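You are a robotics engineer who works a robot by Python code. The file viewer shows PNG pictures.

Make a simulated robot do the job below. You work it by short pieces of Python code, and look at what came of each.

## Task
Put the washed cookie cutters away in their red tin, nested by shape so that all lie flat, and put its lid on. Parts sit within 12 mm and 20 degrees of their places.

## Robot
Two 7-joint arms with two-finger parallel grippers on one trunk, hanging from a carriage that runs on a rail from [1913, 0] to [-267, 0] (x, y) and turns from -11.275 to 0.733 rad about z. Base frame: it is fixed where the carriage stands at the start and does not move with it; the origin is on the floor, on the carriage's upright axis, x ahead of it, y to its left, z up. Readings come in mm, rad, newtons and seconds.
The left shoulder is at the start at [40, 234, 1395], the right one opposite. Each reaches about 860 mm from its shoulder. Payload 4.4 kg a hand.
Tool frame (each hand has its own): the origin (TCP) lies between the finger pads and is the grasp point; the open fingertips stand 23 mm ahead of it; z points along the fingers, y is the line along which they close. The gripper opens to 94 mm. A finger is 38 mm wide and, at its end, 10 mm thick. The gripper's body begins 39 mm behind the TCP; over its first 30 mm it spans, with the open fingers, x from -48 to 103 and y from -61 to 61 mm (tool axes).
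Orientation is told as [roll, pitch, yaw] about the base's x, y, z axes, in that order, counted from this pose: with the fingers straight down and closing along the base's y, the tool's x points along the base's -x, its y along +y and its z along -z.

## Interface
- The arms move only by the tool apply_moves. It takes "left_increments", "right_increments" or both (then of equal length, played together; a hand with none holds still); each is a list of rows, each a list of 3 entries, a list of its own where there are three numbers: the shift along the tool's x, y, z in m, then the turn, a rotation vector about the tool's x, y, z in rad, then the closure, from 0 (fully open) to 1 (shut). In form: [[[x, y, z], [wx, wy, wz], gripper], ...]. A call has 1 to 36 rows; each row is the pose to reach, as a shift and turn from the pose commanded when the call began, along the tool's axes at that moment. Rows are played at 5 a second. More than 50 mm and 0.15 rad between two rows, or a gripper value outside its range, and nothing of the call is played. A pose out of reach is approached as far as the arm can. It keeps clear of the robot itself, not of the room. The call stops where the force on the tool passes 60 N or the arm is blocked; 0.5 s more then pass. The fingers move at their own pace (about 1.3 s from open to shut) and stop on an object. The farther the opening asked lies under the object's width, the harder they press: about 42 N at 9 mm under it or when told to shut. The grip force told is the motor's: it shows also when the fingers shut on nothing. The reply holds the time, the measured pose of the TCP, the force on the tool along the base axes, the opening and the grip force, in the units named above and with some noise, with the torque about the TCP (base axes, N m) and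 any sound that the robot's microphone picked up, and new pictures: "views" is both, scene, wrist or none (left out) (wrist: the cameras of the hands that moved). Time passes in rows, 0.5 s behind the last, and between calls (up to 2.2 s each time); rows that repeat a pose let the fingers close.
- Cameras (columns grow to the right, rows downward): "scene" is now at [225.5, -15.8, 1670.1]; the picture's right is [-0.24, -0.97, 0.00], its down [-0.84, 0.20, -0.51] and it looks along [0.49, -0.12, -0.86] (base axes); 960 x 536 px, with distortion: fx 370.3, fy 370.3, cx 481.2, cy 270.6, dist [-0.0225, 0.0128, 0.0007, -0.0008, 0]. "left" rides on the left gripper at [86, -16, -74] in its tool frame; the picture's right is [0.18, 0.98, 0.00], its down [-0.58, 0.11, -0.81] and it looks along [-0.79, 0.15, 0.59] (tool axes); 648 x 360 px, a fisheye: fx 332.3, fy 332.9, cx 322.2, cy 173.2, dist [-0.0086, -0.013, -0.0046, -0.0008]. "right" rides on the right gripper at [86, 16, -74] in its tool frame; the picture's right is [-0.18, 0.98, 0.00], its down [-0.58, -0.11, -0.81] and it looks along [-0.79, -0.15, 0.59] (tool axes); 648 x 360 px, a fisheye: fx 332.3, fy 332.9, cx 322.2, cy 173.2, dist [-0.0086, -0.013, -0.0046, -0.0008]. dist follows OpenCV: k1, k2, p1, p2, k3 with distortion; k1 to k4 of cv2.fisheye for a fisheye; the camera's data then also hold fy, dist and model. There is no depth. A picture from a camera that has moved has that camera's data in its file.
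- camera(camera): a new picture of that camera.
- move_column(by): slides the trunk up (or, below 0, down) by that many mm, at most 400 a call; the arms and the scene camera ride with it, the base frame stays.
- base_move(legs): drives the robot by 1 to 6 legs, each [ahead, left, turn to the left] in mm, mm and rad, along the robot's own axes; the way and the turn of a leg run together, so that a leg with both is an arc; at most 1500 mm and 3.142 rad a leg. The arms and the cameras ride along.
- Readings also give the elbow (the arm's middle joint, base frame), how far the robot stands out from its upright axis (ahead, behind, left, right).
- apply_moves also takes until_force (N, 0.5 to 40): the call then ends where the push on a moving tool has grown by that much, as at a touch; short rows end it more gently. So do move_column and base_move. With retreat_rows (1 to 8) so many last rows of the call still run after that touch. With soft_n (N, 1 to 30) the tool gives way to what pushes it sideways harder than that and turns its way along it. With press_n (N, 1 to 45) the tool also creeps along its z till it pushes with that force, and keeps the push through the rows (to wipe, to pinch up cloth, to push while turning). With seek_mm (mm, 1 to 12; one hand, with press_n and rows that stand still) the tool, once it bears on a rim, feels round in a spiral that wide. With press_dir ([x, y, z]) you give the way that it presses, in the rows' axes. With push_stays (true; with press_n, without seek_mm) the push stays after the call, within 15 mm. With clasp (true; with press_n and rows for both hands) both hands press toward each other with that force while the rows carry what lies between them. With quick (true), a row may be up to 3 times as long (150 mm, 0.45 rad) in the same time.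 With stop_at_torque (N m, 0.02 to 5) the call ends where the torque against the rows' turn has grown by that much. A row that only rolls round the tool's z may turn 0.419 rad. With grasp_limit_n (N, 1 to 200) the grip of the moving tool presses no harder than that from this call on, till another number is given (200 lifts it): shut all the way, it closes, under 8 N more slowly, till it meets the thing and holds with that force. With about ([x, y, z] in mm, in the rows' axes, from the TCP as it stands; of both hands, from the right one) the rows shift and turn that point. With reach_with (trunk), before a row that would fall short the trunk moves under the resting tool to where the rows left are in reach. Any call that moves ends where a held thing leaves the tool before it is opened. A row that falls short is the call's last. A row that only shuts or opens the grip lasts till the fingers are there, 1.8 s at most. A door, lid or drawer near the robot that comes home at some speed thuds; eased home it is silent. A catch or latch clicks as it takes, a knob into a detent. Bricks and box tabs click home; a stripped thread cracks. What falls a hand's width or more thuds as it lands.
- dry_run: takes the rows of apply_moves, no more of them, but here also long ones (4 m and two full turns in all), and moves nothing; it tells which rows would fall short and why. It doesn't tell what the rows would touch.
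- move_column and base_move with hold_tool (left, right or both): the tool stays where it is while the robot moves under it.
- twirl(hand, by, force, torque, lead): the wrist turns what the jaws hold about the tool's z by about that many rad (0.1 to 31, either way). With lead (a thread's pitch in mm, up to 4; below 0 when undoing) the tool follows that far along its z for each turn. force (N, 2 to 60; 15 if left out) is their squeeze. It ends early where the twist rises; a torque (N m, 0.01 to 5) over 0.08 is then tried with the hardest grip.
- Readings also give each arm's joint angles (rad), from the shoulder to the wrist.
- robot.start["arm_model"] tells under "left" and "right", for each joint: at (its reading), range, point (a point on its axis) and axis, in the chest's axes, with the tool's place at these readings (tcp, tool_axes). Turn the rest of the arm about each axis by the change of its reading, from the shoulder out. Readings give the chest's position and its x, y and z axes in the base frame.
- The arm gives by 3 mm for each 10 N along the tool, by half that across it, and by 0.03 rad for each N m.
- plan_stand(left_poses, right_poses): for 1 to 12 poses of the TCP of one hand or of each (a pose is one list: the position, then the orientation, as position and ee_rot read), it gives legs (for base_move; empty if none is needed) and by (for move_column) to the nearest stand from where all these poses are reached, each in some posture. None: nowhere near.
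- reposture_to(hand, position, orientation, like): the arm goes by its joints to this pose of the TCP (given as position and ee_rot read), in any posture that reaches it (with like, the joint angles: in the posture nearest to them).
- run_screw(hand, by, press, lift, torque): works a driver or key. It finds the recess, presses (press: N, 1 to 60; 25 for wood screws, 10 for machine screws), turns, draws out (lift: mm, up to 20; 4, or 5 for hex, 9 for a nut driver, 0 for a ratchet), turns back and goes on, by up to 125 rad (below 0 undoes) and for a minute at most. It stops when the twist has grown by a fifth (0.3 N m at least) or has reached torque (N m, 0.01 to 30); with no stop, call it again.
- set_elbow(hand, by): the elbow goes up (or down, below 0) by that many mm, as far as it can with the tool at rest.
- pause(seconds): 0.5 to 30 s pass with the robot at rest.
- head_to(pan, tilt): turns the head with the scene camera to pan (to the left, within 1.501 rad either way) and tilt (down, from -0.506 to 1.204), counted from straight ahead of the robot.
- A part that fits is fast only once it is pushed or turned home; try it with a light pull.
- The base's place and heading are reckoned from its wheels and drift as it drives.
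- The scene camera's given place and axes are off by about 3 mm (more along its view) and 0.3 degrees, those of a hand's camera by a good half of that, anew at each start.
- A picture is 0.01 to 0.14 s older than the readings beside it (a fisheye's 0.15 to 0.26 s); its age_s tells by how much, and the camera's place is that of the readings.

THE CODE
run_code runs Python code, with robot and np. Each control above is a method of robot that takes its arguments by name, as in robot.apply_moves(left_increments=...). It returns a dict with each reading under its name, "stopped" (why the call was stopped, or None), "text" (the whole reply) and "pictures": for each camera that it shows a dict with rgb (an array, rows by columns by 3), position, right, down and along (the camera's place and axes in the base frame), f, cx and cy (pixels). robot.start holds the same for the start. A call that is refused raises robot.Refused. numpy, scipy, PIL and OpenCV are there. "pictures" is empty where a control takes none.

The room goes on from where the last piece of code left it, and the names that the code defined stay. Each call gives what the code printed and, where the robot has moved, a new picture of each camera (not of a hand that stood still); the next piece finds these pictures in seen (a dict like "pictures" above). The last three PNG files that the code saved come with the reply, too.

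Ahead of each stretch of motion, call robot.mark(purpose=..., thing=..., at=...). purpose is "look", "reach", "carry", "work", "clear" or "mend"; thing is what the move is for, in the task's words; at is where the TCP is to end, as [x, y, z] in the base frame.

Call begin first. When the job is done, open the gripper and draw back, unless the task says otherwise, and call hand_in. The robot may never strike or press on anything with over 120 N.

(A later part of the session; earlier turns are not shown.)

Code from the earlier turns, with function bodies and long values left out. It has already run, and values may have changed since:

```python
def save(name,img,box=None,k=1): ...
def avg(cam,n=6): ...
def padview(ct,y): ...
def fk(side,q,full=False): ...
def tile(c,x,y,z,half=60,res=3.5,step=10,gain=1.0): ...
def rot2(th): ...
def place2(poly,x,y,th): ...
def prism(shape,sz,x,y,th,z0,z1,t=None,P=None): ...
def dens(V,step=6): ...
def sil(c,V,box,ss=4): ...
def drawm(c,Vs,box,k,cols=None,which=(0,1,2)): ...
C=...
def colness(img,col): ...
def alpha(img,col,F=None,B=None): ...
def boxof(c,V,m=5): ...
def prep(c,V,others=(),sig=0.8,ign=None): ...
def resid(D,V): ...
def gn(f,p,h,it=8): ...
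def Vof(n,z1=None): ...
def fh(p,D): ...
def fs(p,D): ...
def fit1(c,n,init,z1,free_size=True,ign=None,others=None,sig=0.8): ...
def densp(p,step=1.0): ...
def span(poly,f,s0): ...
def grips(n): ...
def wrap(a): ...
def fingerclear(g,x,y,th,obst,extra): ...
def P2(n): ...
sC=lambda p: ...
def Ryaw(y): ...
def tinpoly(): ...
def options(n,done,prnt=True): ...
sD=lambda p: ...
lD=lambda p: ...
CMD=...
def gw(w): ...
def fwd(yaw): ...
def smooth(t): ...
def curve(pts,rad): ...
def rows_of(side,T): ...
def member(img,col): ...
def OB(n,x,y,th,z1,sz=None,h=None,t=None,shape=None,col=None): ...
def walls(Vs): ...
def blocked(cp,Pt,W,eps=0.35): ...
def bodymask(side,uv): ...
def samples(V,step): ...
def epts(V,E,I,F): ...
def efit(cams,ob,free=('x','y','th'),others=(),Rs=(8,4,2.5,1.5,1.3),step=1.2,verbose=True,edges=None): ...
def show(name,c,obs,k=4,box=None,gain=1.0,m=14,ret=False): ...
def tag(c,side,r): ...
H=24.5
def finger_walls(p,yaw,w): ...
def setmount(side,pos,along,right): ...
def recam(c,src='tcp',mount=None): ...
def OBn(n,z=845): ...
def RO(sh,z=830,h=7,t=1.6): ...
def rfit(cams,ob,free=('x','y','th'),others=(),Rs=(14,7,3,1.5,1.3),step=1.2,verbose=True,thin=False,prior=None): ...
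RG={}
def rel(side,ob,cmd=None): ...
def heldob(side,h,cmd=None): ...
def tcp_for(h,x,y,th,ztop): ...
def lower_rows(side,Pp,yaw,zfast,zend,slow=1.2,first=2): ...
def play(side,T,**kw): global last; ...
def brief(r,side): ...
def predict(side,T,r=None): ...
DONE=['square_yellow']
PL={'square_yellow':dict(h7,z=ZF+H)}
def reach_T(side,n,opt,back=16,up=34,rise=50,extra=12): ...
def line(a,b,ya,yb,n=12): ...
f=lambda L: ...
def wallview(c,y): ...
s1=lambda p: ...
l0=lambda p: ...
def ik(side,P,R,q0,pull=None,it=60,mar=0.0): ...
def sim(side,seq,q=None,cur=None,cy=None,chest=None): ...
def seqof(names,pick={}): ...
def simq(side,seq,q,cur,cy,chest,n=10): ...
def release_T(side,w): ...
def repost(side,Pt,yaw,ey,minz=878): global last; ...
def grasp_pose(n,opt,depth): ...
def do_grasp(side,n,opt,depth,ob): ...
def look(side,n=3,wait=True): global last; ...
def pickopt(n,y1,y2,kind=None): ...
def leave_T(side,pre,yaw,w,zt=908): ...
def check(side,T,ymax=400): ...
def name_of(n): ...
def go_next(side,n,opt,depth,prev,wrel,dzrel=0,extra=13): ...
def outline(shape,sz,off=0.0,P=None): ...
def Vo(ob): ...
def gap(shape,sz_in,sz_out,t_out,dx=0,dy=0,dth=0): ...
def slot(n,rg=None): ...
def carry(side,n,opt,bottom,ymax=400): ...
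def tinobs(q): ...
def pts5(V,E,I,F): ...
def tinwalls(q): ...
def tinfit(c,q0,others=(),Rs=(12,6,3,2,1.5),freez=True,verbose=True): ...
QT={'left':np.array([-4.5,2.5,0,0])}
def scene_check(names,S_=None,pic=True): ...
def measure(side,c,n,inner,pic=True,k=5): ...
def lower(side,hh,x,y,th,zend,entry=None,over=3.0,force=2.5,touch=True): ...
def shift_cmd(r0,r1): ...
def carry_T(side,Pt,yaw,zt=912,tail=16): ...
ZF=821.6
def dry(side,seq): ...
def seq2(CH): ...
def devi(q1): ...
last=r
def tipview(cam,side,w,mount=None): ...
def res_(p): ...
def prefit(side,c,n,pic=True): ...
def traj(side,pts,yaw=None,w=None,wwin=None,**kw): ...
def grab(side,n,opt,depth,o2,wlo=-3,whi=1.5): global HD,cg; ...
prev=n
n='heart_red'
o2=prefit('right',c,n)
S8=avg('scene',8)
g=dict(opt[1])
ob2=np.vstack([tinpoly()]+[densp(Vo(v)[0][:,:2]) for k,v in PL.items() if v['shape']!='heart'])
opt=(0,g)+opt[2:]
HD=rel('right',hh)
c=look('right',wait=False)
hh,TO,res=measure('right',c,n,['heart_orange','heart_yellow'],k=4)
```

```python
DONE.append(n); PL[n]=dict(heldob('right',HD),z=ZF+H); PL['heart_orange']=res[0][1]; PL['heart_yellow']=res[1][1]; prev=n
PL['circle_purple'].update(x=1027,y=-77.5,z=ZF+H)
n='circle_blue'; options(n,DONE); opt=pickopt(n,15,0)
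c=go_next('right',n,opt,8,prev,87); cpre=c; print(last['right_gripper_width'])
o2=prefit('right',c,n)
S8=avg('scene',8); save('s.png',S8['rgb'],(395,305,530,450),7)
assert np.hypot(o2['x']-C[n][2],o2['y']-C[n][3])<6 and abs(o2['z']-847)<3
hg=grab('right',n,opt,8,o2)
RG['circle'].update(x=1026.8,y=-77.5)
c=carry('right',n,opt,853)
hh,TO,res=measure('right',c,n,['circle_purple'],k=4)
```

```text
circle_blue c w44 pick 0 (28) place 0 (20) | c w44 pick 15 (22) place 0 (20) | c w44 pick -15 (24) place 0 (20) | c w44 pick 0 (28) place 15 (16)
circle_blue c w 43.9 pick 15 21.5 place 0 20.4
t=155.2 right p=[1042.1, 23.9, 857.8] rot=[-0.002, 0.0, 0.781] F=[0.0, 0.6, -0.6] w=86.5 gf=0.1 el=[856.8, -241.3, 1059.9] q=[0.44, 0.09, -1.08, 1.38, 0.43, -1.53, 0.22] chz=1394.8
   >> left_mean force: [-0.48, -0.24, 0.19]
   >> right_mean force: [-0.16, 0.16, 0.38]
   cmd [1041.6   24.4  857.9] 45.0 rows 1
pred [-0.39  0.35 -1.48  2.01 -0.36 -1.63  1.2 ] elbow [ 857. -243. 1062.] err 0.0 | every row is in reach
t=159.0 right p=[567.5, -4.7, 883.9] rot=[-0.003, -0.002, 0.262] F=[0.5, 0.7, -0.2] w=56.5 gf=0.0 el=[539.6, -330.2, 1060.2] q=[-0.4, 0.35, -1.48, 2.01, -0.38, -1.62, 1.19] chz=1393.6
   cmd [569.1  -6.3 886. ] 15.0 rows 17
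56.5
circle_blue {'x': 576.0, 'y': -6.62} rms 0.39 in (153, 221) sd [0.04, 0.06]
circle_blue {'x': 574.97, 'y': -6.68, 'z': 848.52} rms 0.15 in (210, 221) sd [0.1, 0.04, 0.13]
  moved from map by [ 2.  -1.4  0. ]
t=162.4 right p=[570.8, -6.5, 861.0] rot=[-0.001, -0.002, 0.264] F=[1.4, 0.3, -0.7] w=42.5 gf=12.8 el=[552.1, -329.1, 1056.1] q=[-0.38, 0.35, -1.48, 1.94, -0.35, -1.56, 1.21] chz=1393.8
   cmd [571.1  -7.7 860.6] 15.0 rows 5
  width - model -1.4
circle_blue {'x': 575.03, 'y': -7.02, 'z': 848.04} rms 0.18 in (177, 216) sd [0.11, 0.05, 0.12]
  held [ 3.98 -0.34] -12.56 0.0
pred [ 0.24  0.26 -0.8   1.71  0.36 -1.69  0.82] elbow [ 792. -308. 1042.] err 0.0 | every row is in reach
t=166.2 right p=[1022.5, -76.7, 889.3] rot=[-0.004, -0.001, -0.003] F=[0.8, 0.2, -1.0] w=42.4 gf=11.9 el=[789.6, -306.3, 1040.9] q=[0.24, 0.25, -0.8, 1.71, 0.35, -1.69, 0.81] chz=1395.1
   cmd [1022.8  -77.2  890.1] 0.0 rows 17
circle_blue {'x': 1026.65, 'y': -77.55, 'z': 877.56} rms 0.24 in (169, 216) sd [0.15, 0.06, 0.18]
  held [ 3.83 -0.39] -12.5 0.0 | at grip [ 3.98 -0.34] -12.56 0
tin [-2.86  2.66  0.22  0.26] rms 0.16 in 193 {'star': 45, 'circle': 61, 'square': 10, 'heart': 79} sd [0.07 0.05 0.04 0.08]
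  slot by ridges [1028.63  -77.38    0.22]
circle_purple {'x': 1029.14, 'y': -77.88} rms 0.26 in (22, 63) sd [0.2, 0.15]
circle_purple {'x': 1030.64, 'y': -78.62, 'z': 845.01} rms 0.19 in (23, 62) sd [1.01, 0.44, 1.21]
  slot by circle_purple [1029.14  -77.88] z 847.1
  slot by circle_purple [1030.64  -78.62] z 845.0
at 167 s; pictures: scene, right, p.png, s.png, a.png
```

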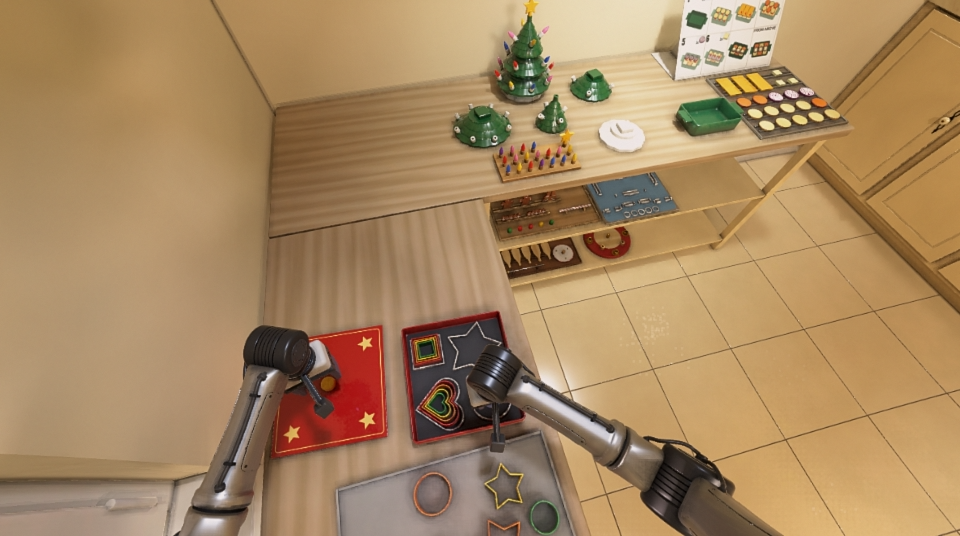

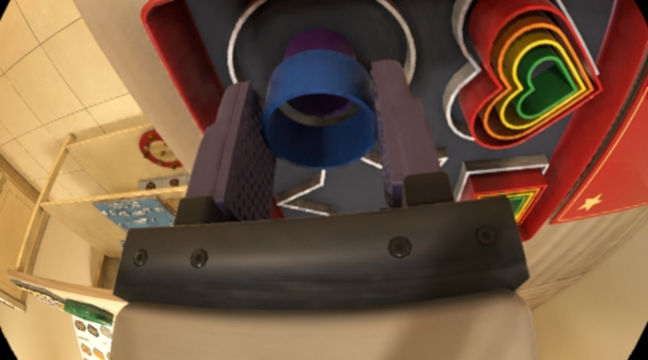

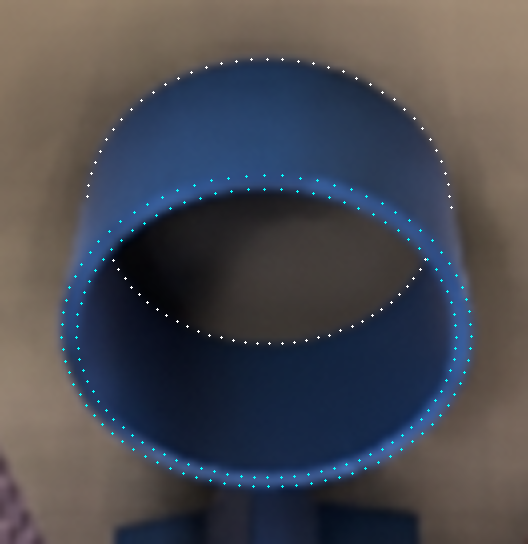

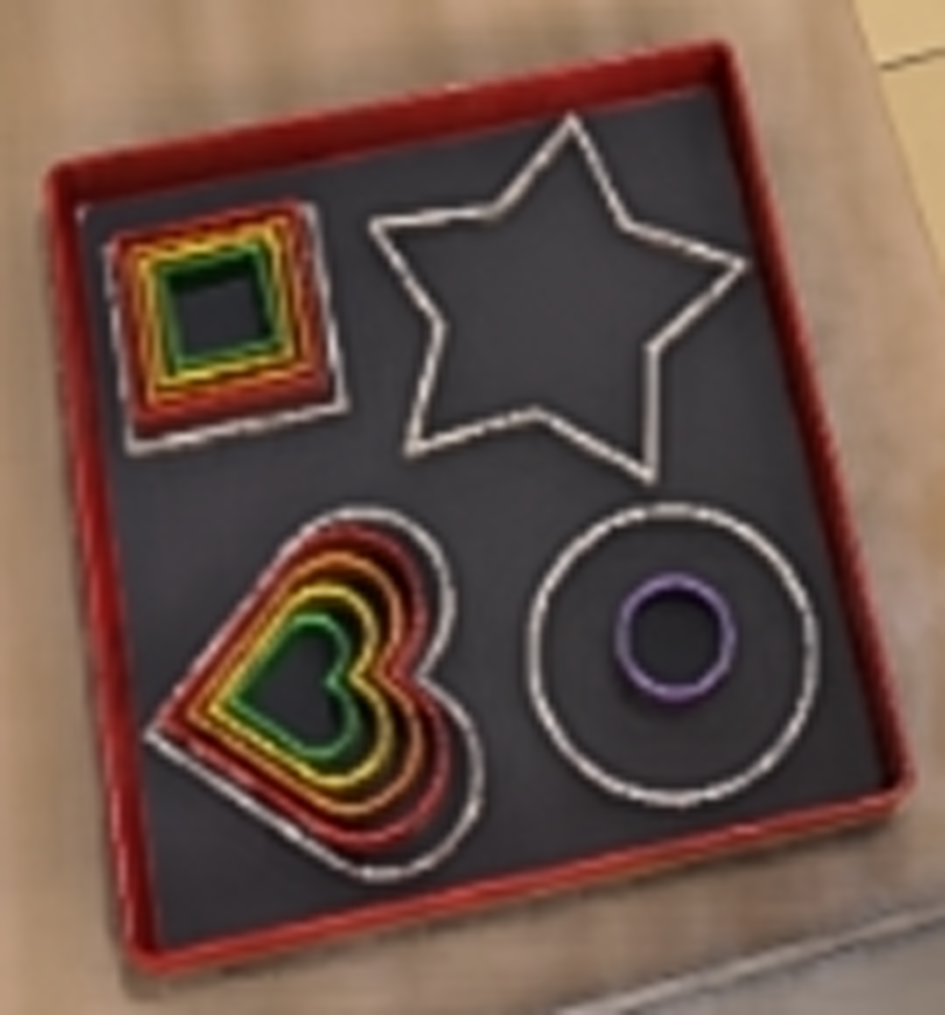

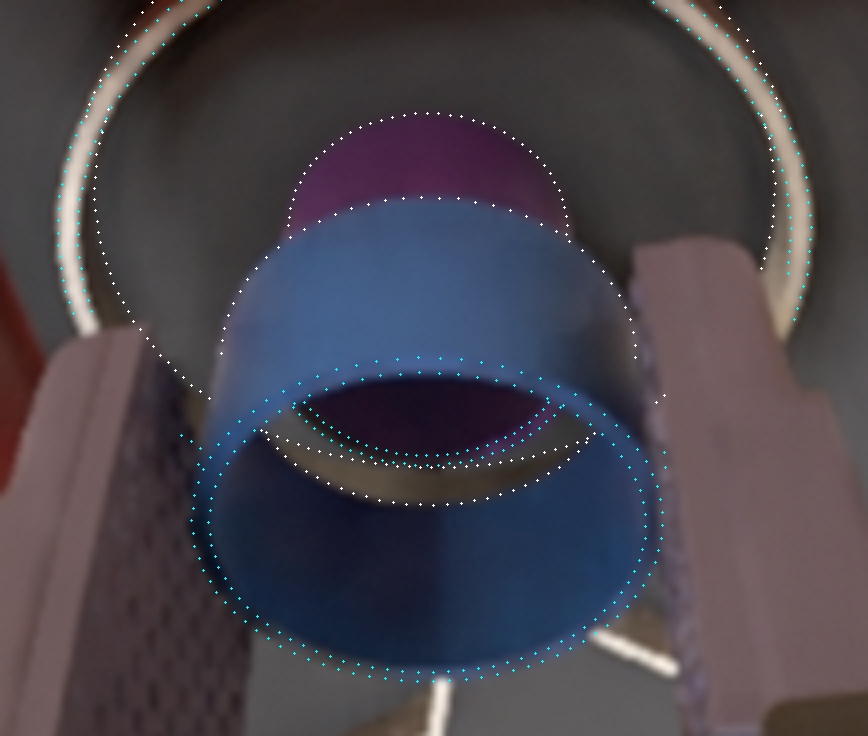

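```python
HD=rel('right',hh)
r=lower('right',hh,hh['x']+1.8,hh['y']-0.5,0,858.5,entry=883)
def final(side,n,inner,k=4):
    c=look(side,wait=False); hh=heldob(side,HD); hh=efit(c,hh,Rs=(2,1.5,1.3))
    qt=tinfit(c,QT[side],[hh]+list(PL.values())); TO=tinobs(qt); x,y,th=slot(n,TO[C[n][0]]); print('  off ridge slot',np.round([hh['x']-x,hh['y']-y],1),'tops',round(hh['z'],1),round(ZF+H+qt[3],1))
    out=[]
    for m in inner:
        t1=efit(c,dict(PL[m],z=hh['z'],x=hh['x'],y=hh['y']),others=[hh]+[v for k_,v in PL.items() if k_!=m],Rs=(6,4,2.5,1.5,1.3),edges='top'); out.append(t1); print('  off',m,np.round([hh['x']-t1['x'],hh['y']-t1['y']],1))
    show('a.png',c,[hh]+out+[TO[C[n][0]]],k=k,gain=1.4); return hh,out,TO,qt
hh,out,TO,qt=final('right',n,['circle_purple'])
```

```text
shift [ 1.8 -0.5] turn 0.0
t=169.9 right p=[1024.3, -77.7, 858.5] rot=[-0.002, -0.001, -0.003] F=[0.2, 0.5, -0.2] w=42.4 gf=12.2 el=[787.4, -300.4, 1036.9] q=[0.23, 0.24, -0.81, 1.61, 0.33, -1.6, 0.79] chz=1395.0
   >> stopped in row 14 (right hand): the force on the tool changed by as much as was asked; the commanded pose now lies on the row's line, as far along as the tool got
   cmd [1024.6  -77.7  858.5] 0.0 rows 14
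circle_blue {'x': 1028.52, 'y': -78.06} rms 0.17 in (92, 216) sd [0.05, 0.06]
tin [-3.12  2.35  0.18 -0.  ] rms 0.17 in 262 {'star': 15, 'circle': 135, 'square': 4, 'heart': 110} sd [0.05 0.05 0.03 0.05]
  off ridge slot [ 0.2 -0.4] tops 846.0 846.1
circle_purple {'x': 1028.17, 'y': -77.2} rms 0.4 in (37, 80) sd [0.11, 0.14]
  off circle_purple [ 0.4 -0.9]
at 170 s; pictures: scene, right, a.png
```

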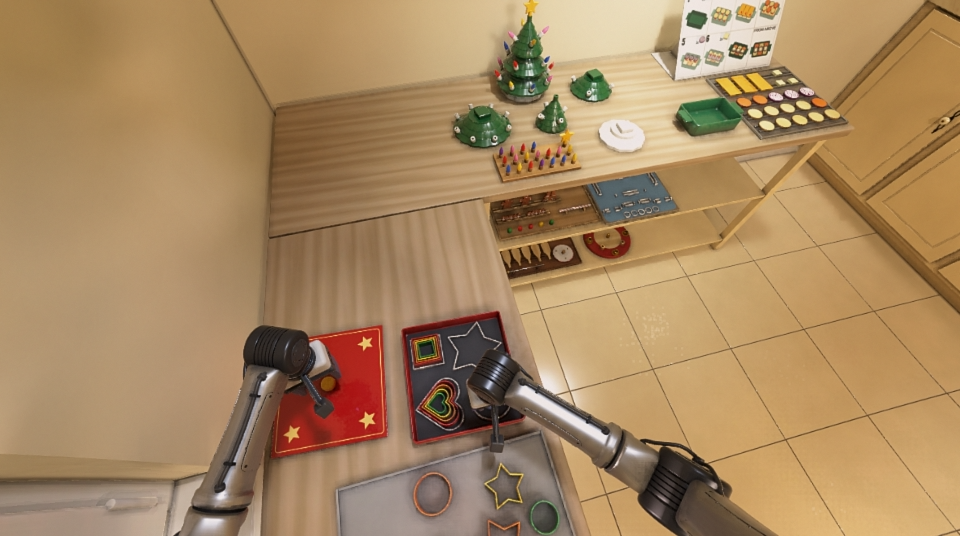

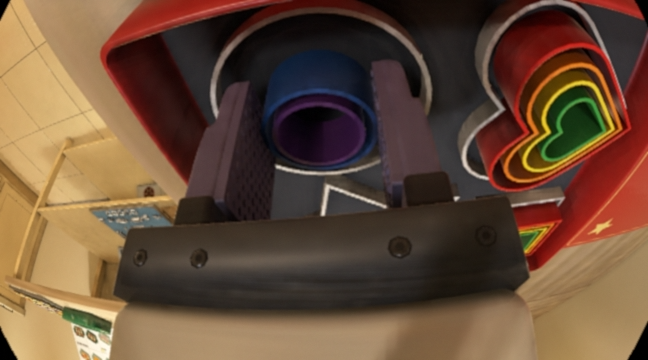

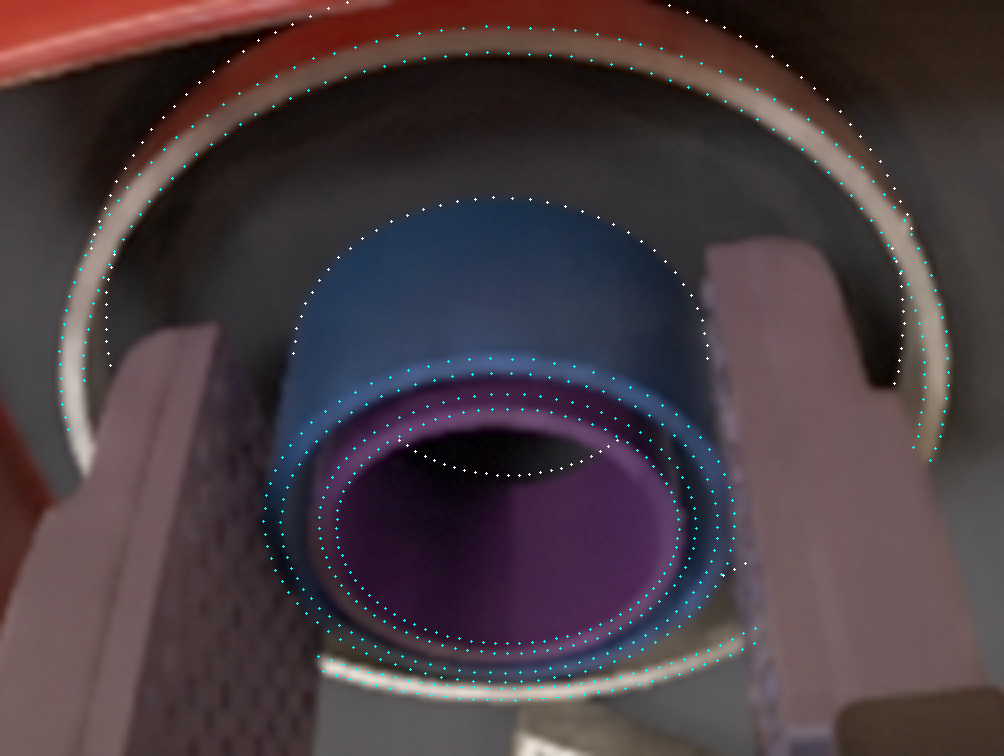

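```python
def commit(side,n,hh,TO):
    DONE.append(n); PL[n]=dict(hh,z=ZF+H); k=C[n][0]; RG[k].update(x=TO[k]['x'],y=TO[k]['y'],th=TO[k]['th'])
def fetch(side,n,opt,prev,inner,depth=8,bottom=853,extra=13,relw=6):
    global cpre,c,o2,hh,TO,res,S8
    c=go_next(side,n,opt,depth,prev,last[side+'_gripper_width']+relw+.5,extra=extra); cpre=c; print('opening',last[side+'_gripper_width'])
    o2=prefit(side,c,n); S8=avg('scene',6); save('s.png',S8['rgb'],(395,305,530,450),5)
    assert np.hypot(o2['x']-C[n][2],o2['y']-C[n][3])<7 and abs(o2['z']-847.5)<3 and o2['nin'][0]>0.55*o2['nin'][1], 'cutter not where expected'
    ob=[P2(k) for k in C if k not in DONE and k!=n]
    if ob: print('  clearance',round(fingerclear(opt[1],C[n][2],C[n][3],C[n][4] if C[n][0]!='circle' else 0,np.vstack(ob),extra/2),1))
    grab(side,n,opt,depth,o2)
    c=carry(side,n,opt,bottom)
    hh,TO,res=measure(side,c,n,inner,k=4)
commit('right',n,hh,TO); PL['circle_purple'].update(x=1029.5,y=-77.5); prev=n
for k in C:
    if k not in DONE: C[k][2]+=1.5; C[k][3]-=1.2
n='circle_green'; options(n,DONE); opt=pickopt(n,0,0)
fetch('right',n,opt,prev,['circle_blue'],extra=11)
```

```text
circle_green c w53 pick 0 (6) place 0 (16) | c w53 pick -15 (5) place 0 (16) | c w53 pick 0 (6) place 15 (12) | c w53 pick 0 (6) place -15 (14)
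circle_green c w 53.0 pick 0 5.7 place 0 15.9
t=170.6 right p=[1024.3, -77.8, 858.4] rot=[-0.002, -0.001, -0.003] F=[-0.6, 0.0, -0.2] w=48.9 gf=0.0 el=[787.4, -300.4, 1036.9] q=[0.23, 0.24, -0.81, 1.61, 0.33, -1.6, 0.79] chz=1395.1
   >> left_mean force: [-0.03, -0.1, 0.07]
   >> right_mean force: [-0.19, -0.33, 0.08]
   cmd [1024.6  -77.7  858.5] 0.0 rows 1
pred [-0.25  0.52 -0.94  2.18  0.09 -1.62  1.03] elbow [ 789. -304. 1041.] err 0.0 | every row is in reach
t=173.4 right p=[790.2, -121.5, 886.1] rot=[-0.002, -0.002, -0.003] F=[0.0, 0.0, 0.0] w=63.7 gf=0.2 el=[615.8, -397.8, 1065.7] q=[-0.25, 0.52, -0.93, 2.19, 0.09, -1.62, 1.02] chz=1395.5
   cmd [ 788.6 -119.7  886. ] 0.0 rows 12
opening 63.7
circle_green {'x': 792.06, 'y': -118.29} rms 0.22 in (175, 225) sd [0.04, 0.05]
circle_green {'x': 792.31, 'y': -118.35, 'z': 846.56} rms 0.18 in (182, 225) sd [0.11, 0.05, 0.16]
  moved from map by [-0.3  1.4  0. ]
  clearance 5.2
t=176.6 right p=[787.5, -118.3, 860.1] rot=[-0.002, -0.001, -0.003] F=[0.0, -0.7, 0.6] w=51.7 gf=12.1 el=[613.3, -392.9, 1061.7] q=[-0.25, 0.5, -0.94, 2.1, 0.08, -1.55, 1.02] chz=1395.5
   cmd [ 788.3 -118.3  860.6] 0.0 rows 4
  width - model -1.3
circle_green {'x': 792.54, 'y': -118.72, 'z': 847.84} rms 0.23 in (167, 220) sd [0.1, 0.05, 0.12]
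  held [ 4.23 -0.38] -12.76 0.0
pred [ 0.23  0.25 -0.79  1.71  0.34 -1.69  0.8 ] elbow [ 789. -305. 1042.] err 0.0 | every row is in reach
t=179.7 right p=[1026.0, -75.6, 891.8] rot=[-0.002, -0.001, -0.003] F=[0.0, -0.2, -0.2] w=51.4 gf=12.1 el=[790.5, -301.3, 1039.7] q=[0.24, 0.24, -0.8, 1.7, 0.35, -1.7, 0.81] chz=1395.3
   cmd [1024.1  -77.3  890.3] 0.0 rows 13
circle_green {'x': 1027.9, 'y': -77.53, 'z': 878.11} rms 0.25 in (179, 220) sd [0.11, 0.06, 0.14]
  held [ 3.81 -0.26] -12.15 0.0 | at grip [ 4.23 -0.38] -12.76 0
tin [-5.12  0.2   0.21 -1.19] rms 0.15 in 221 {'star': 41, 'circle': 92, 'square': 32, 'heart': 59} sd [0.08 0.06 0.04 0.07]
  slot by ridges [1026.35  -79.83    0.21]
circle_blue {'x': 1025.38, 'y': -79.83} rms 0.21 in (23, 95) sd [0.19, 0.22]
circle_blue {'x': 1026.68, 'y': -80.33, 'z': 844.17} rms 0.2 in (37, 76) sd [0.53, 0.34, 0.7]
  slot by circle_blue [1025.38  -79.83] z 847.1
  slot by circle_blue [1026.68  -80.33] z 844.2
at 180 s; pictures: scene, right, p.png, s.png, a.png
```

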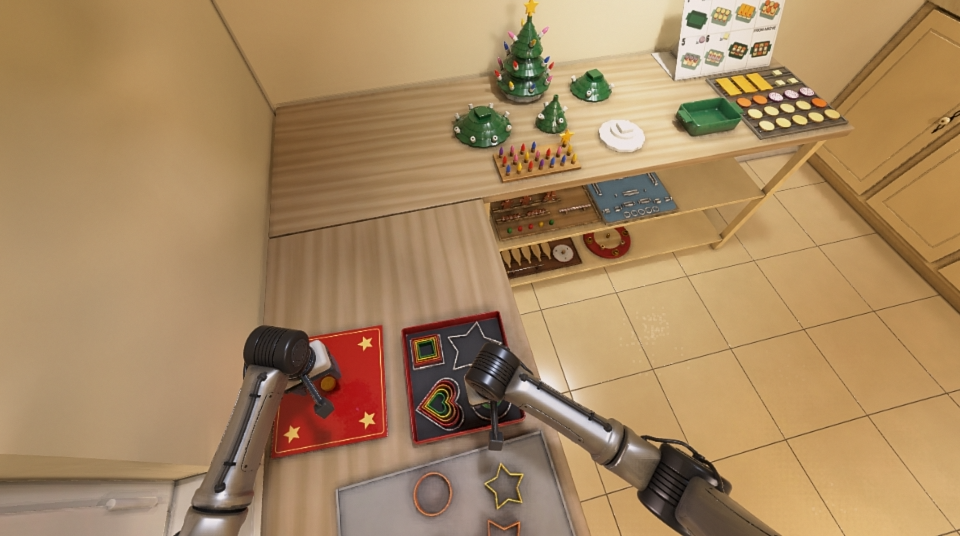

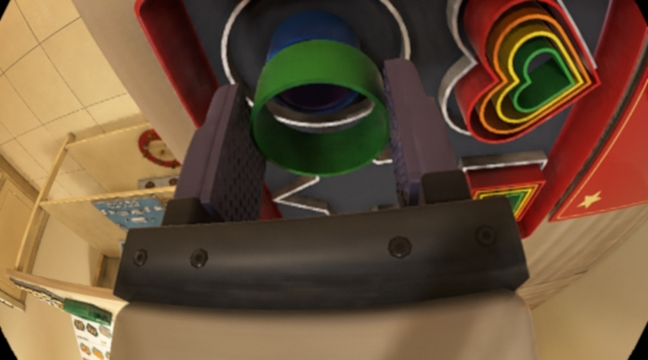

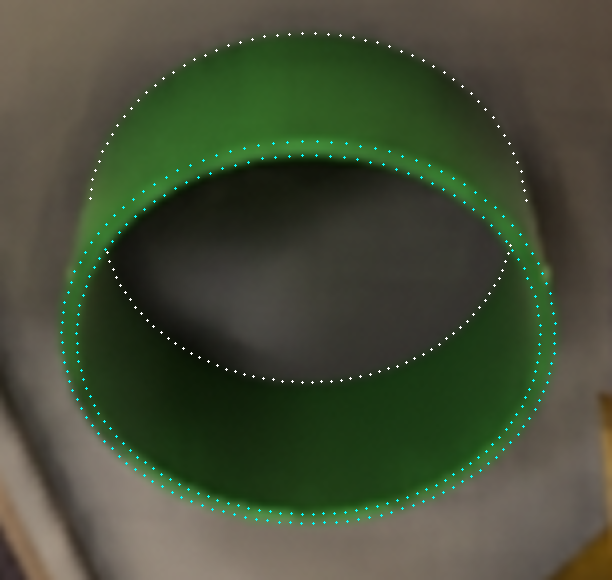

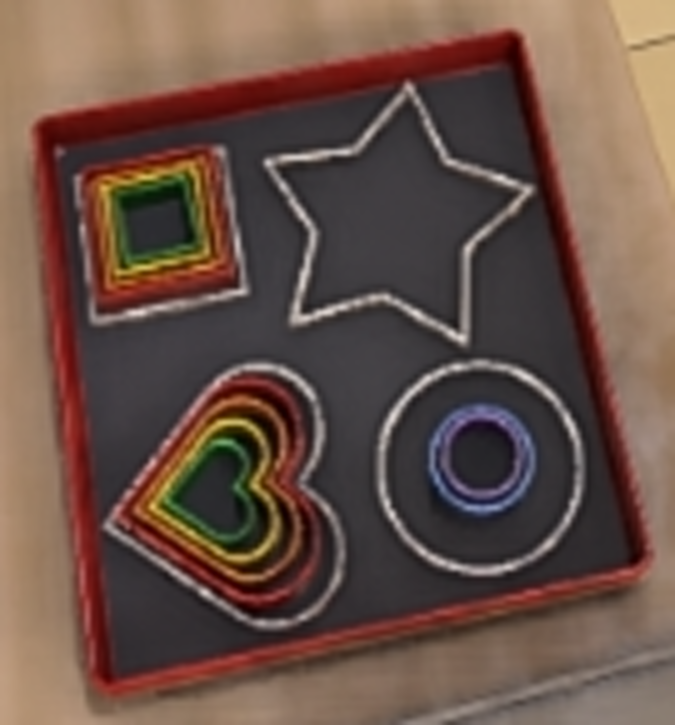

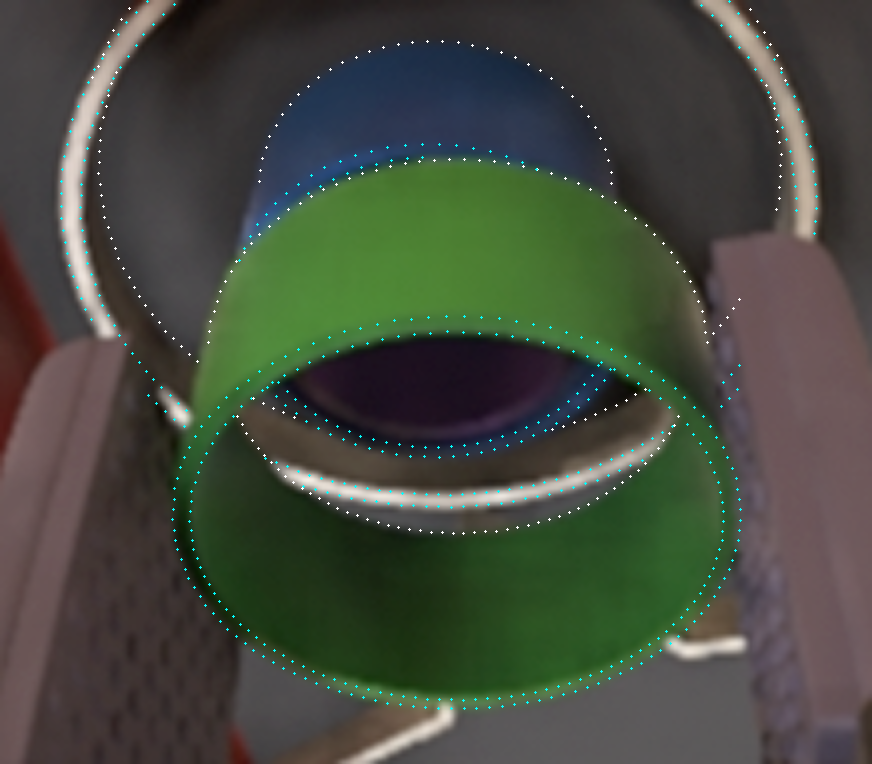

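```python
def settle(side,hh,tx,ty,th,zend=858.5,touch=True):
    global HD
    e=np.array(last[side+'_position'])-CMD[side]['p']; d=np.array([0.6-0.25*e[0],-0.15-0.5*e[1]]); HD=rel(side,hh)
    entry=CMD[side]['p'][2]-(hh['z']-H-(ZF+H))-max(e[2],0)*0.5; print('track err',e.round(1),'entry',round(entry,1))
    return lower(side,hh,tx-d[0],ty-d[1],th,zend,entry=entry,touch=touch)
hh=efit(c,dict(hh,z=CMD['right']['p'][2]-12.5),Rs=(2,1.5,1.3))
r=settle('right',hh,1026.4,-80.0,0)
hh,out,TO,qt=final('right',n,['circle_blue'])
```

```text
circle_green {'x': 1028.18, 'y': -77.63} rms 0.27 in (175, 220) sd [0.04, 0.05]
track err [2.  1.7 1.3] entry 882.4
shift [-1.9 -1.4] turn 0.0
t=183.4 right p=[1021.4, -77.6, 858.4] rot=[-0.002, -0.001, -0.003] F=[-0.4, 0.1, -0.1] w=51.4 gf=12.1 el=[788.3, -303.4, 1038.6] q=[0.22, 0.24, -0.81, 1.62, 0.33, -1.6, 0.79] chz=1395.3
   >> stopped in row 14 (right hand): the force on the tool changed by as much as was asked; the commanded pose now lies on the row's line, as far along as the tool got
   cmd [1022.2  -78.7  858.4] 0.0 rows 14
circle_green {'x': 1026.31, 'y': -79.06} rms 0.24 in (105, 220) sd [0.04, 0.06]
tin [-3.84  1.45  0.16  0.04] rms 0.21 in 195 {'star': 12, 'circle': 81, 'square': 8, 'heart': 96} sd [0.05 0.06 0.04 0.07]
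  off ridge slot [-1.3 -0.5] tops 845.9 846.1
circle_blue {'x': 1027.84, 'y': -78.97} rms 0.2 in (99, 120) sd [0.05, 0.05]
  off circle_blue [-1.5 -0.1]
at 183 s; pictures: scene, right, a.png
```

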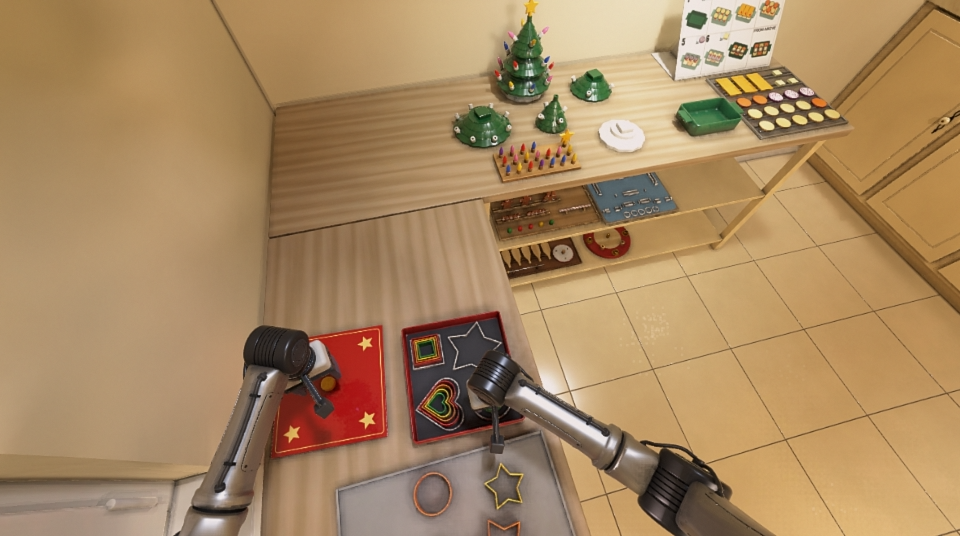

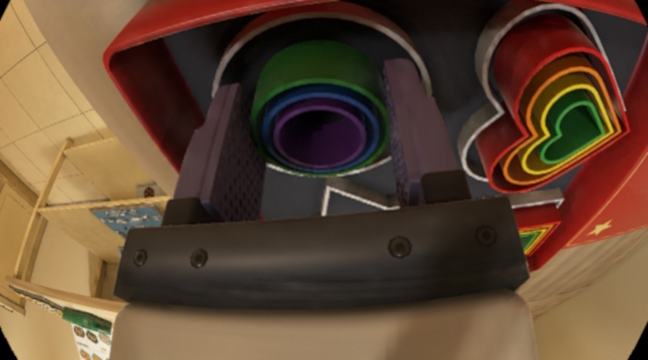

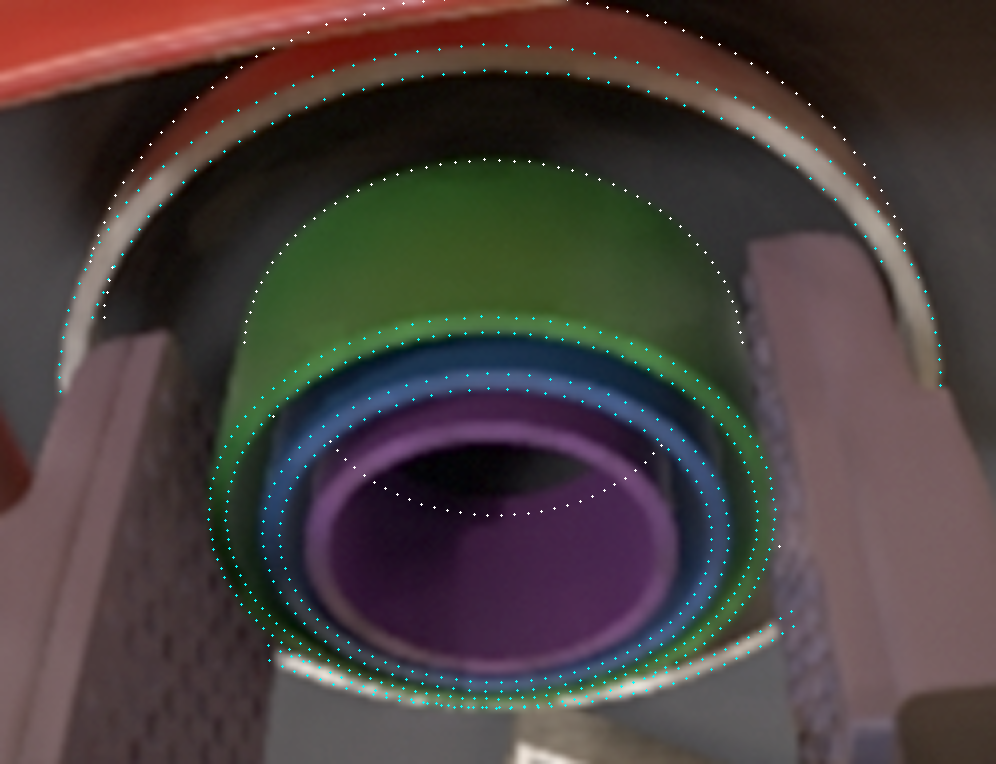

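```python
commit('right',n,hh,TO); PL['circle_blue']=out[0]; prev=n
RG['circle'].update(x=1027.2,y=-78.4)
n='circle_yellow'; options(n,DONE); opt=pickopt(n,0,0)
fetch('right',n,opt,prev,['circle_green'],extra=12)
```

```text
circle_yellow c w62 pick 0 (8) place 0 (11) | c w62 pick 15 (7) place 0 (11) | c w62 pick -15 (6) place 0 (11) | c w62 pick 0 (8) place 15 (7)
circle_yellow c w 62.0 pick 0 8.2 place 0 11.4
t=184.1 right p=[1022.2, -79.0, 858.6] rot=[-0.002, -0.001, -0.003] F=[0.2, -0.3, 0.0] w=57.7 gf=0.2 el=[784.9, -300.9, 1038.5] q=[0.22, 0.24, -0.81, 1.62, 0.33, -1.6, 0.78] chz=1395.3
   >> left_mean force: [0.04, -0.23, -0.14]
   >> right_mean force: [-0.05, 0.23, -0.06]
   cmd [1022.2  -78.7  858.4] 0.0 rows 1
pred [-0.14  0.07 -1.21  1.86 -0.11 -1.75  1.19] elbow [ 642. -232. 1022.] err 0.0 | every row is in reach
t=187.2 right p=[761.5, 71.0, 885.2] rot=[-0.002, -0.001, -0.003] F=[0.0, 0.0, 0.1] w=73.5 gf=0.1 el=[639.7, -229.5, 1024.3] q=[-0.14, 0.07, -1.2, 1.87, -0.11, -1.75, 1.18] chz=1395.3
   cmd [759.2  71.8 886. ] 0.0 rows 13
opening 73.5
circle_yellow {'x': 762.29, 'y': 70.79} rms 0.32 in (239, 284) sd [0.04, 0.04]
circle_yellow {'x': 761.8, 'y': 70.91, 'z': 847.74} rms 0.2 in (274, 283) sd [0.07, 0.03, 0.09]
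  moved from map by [-1.4 -0.9  0. ]
  clearance 7.2
t=190.3 right p=[758.7, 70.9, 860.3] rot=[-0.004, -0.001, -0.003] F=[-0.1, 0.7, 0.1] w=60.1 gf=12.5 el=[639.7, -237.4, 1020.5] q=[-0.14, 0.08, -1.21, 1.79, -0.1, -1.67, 1.19] chz=1395.6
   cmd [757.8  70.9 860.6] 0.0 rows 4
  width - model -1.9
circle_yellow {'x': 762.8, 'y': 70.53, 'z': 848.47} rms 0.22 in (239, 300) sd [0.07, 0.04, 0.08]
  held [ 4.99 -0.39] -12.13 0.0
pred [ 0.23  0.25 -0.78  1.71  0.34 -1.69  0.8 ] elbow [ 643. -233. 1022.] err 0.0 | every row is in reach
t=193.6 right p=[1022.2, -77.4, 889.3] rot=[-0.004, -0.001, -0.003] F=[0.2, -0.3, -0.4] w=60.1 gf=12.1 el=[787.8, -298.7, 1038.4] q=[0.22, 0.24, -0.78, 1.7, 0.33, -1.7, 0.79] chz=1395.5
   cmd [1022.2  -78.   889.6] 0.0 rows 14
circle_yellow {'x': 1026.9, 'y': -78.4, 'z': 877.8} rms 0.27 in (234, 300) sd [0.07, 0.04, 0.08]
  held [ 4.69 -0.38] -11.83 0.0 | at grip [ 4.99 -0.39] -12.13 0
tin [-4.04  1.85  0.21 -0.21] rms 0.14 in 204 {'star': 32, 'circle': 110, 'square': 17, 'heart': 46} sd [0.09 0.07 0.06 0.07]
  slot by ridges [1027.43  -78.18    0.21]
circle_green {'x': 1024.64, 'y': -79.38} rms 0.37 in (35, 100) sd [0.14, 0.17]
circle_green {'x': 1025.6, 'y': -79.68, 'z': 846.03} rms 0.15 in (56, 100) sd [0.2, 0.14, 0.27]
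  slot by circle_green [1024.64  -79.38] z 847.1
  slot by circle_green [1025.6   -79.68] z 846.0
at 194 s; pictures: scene, right, p.png, s.png, a.png
```

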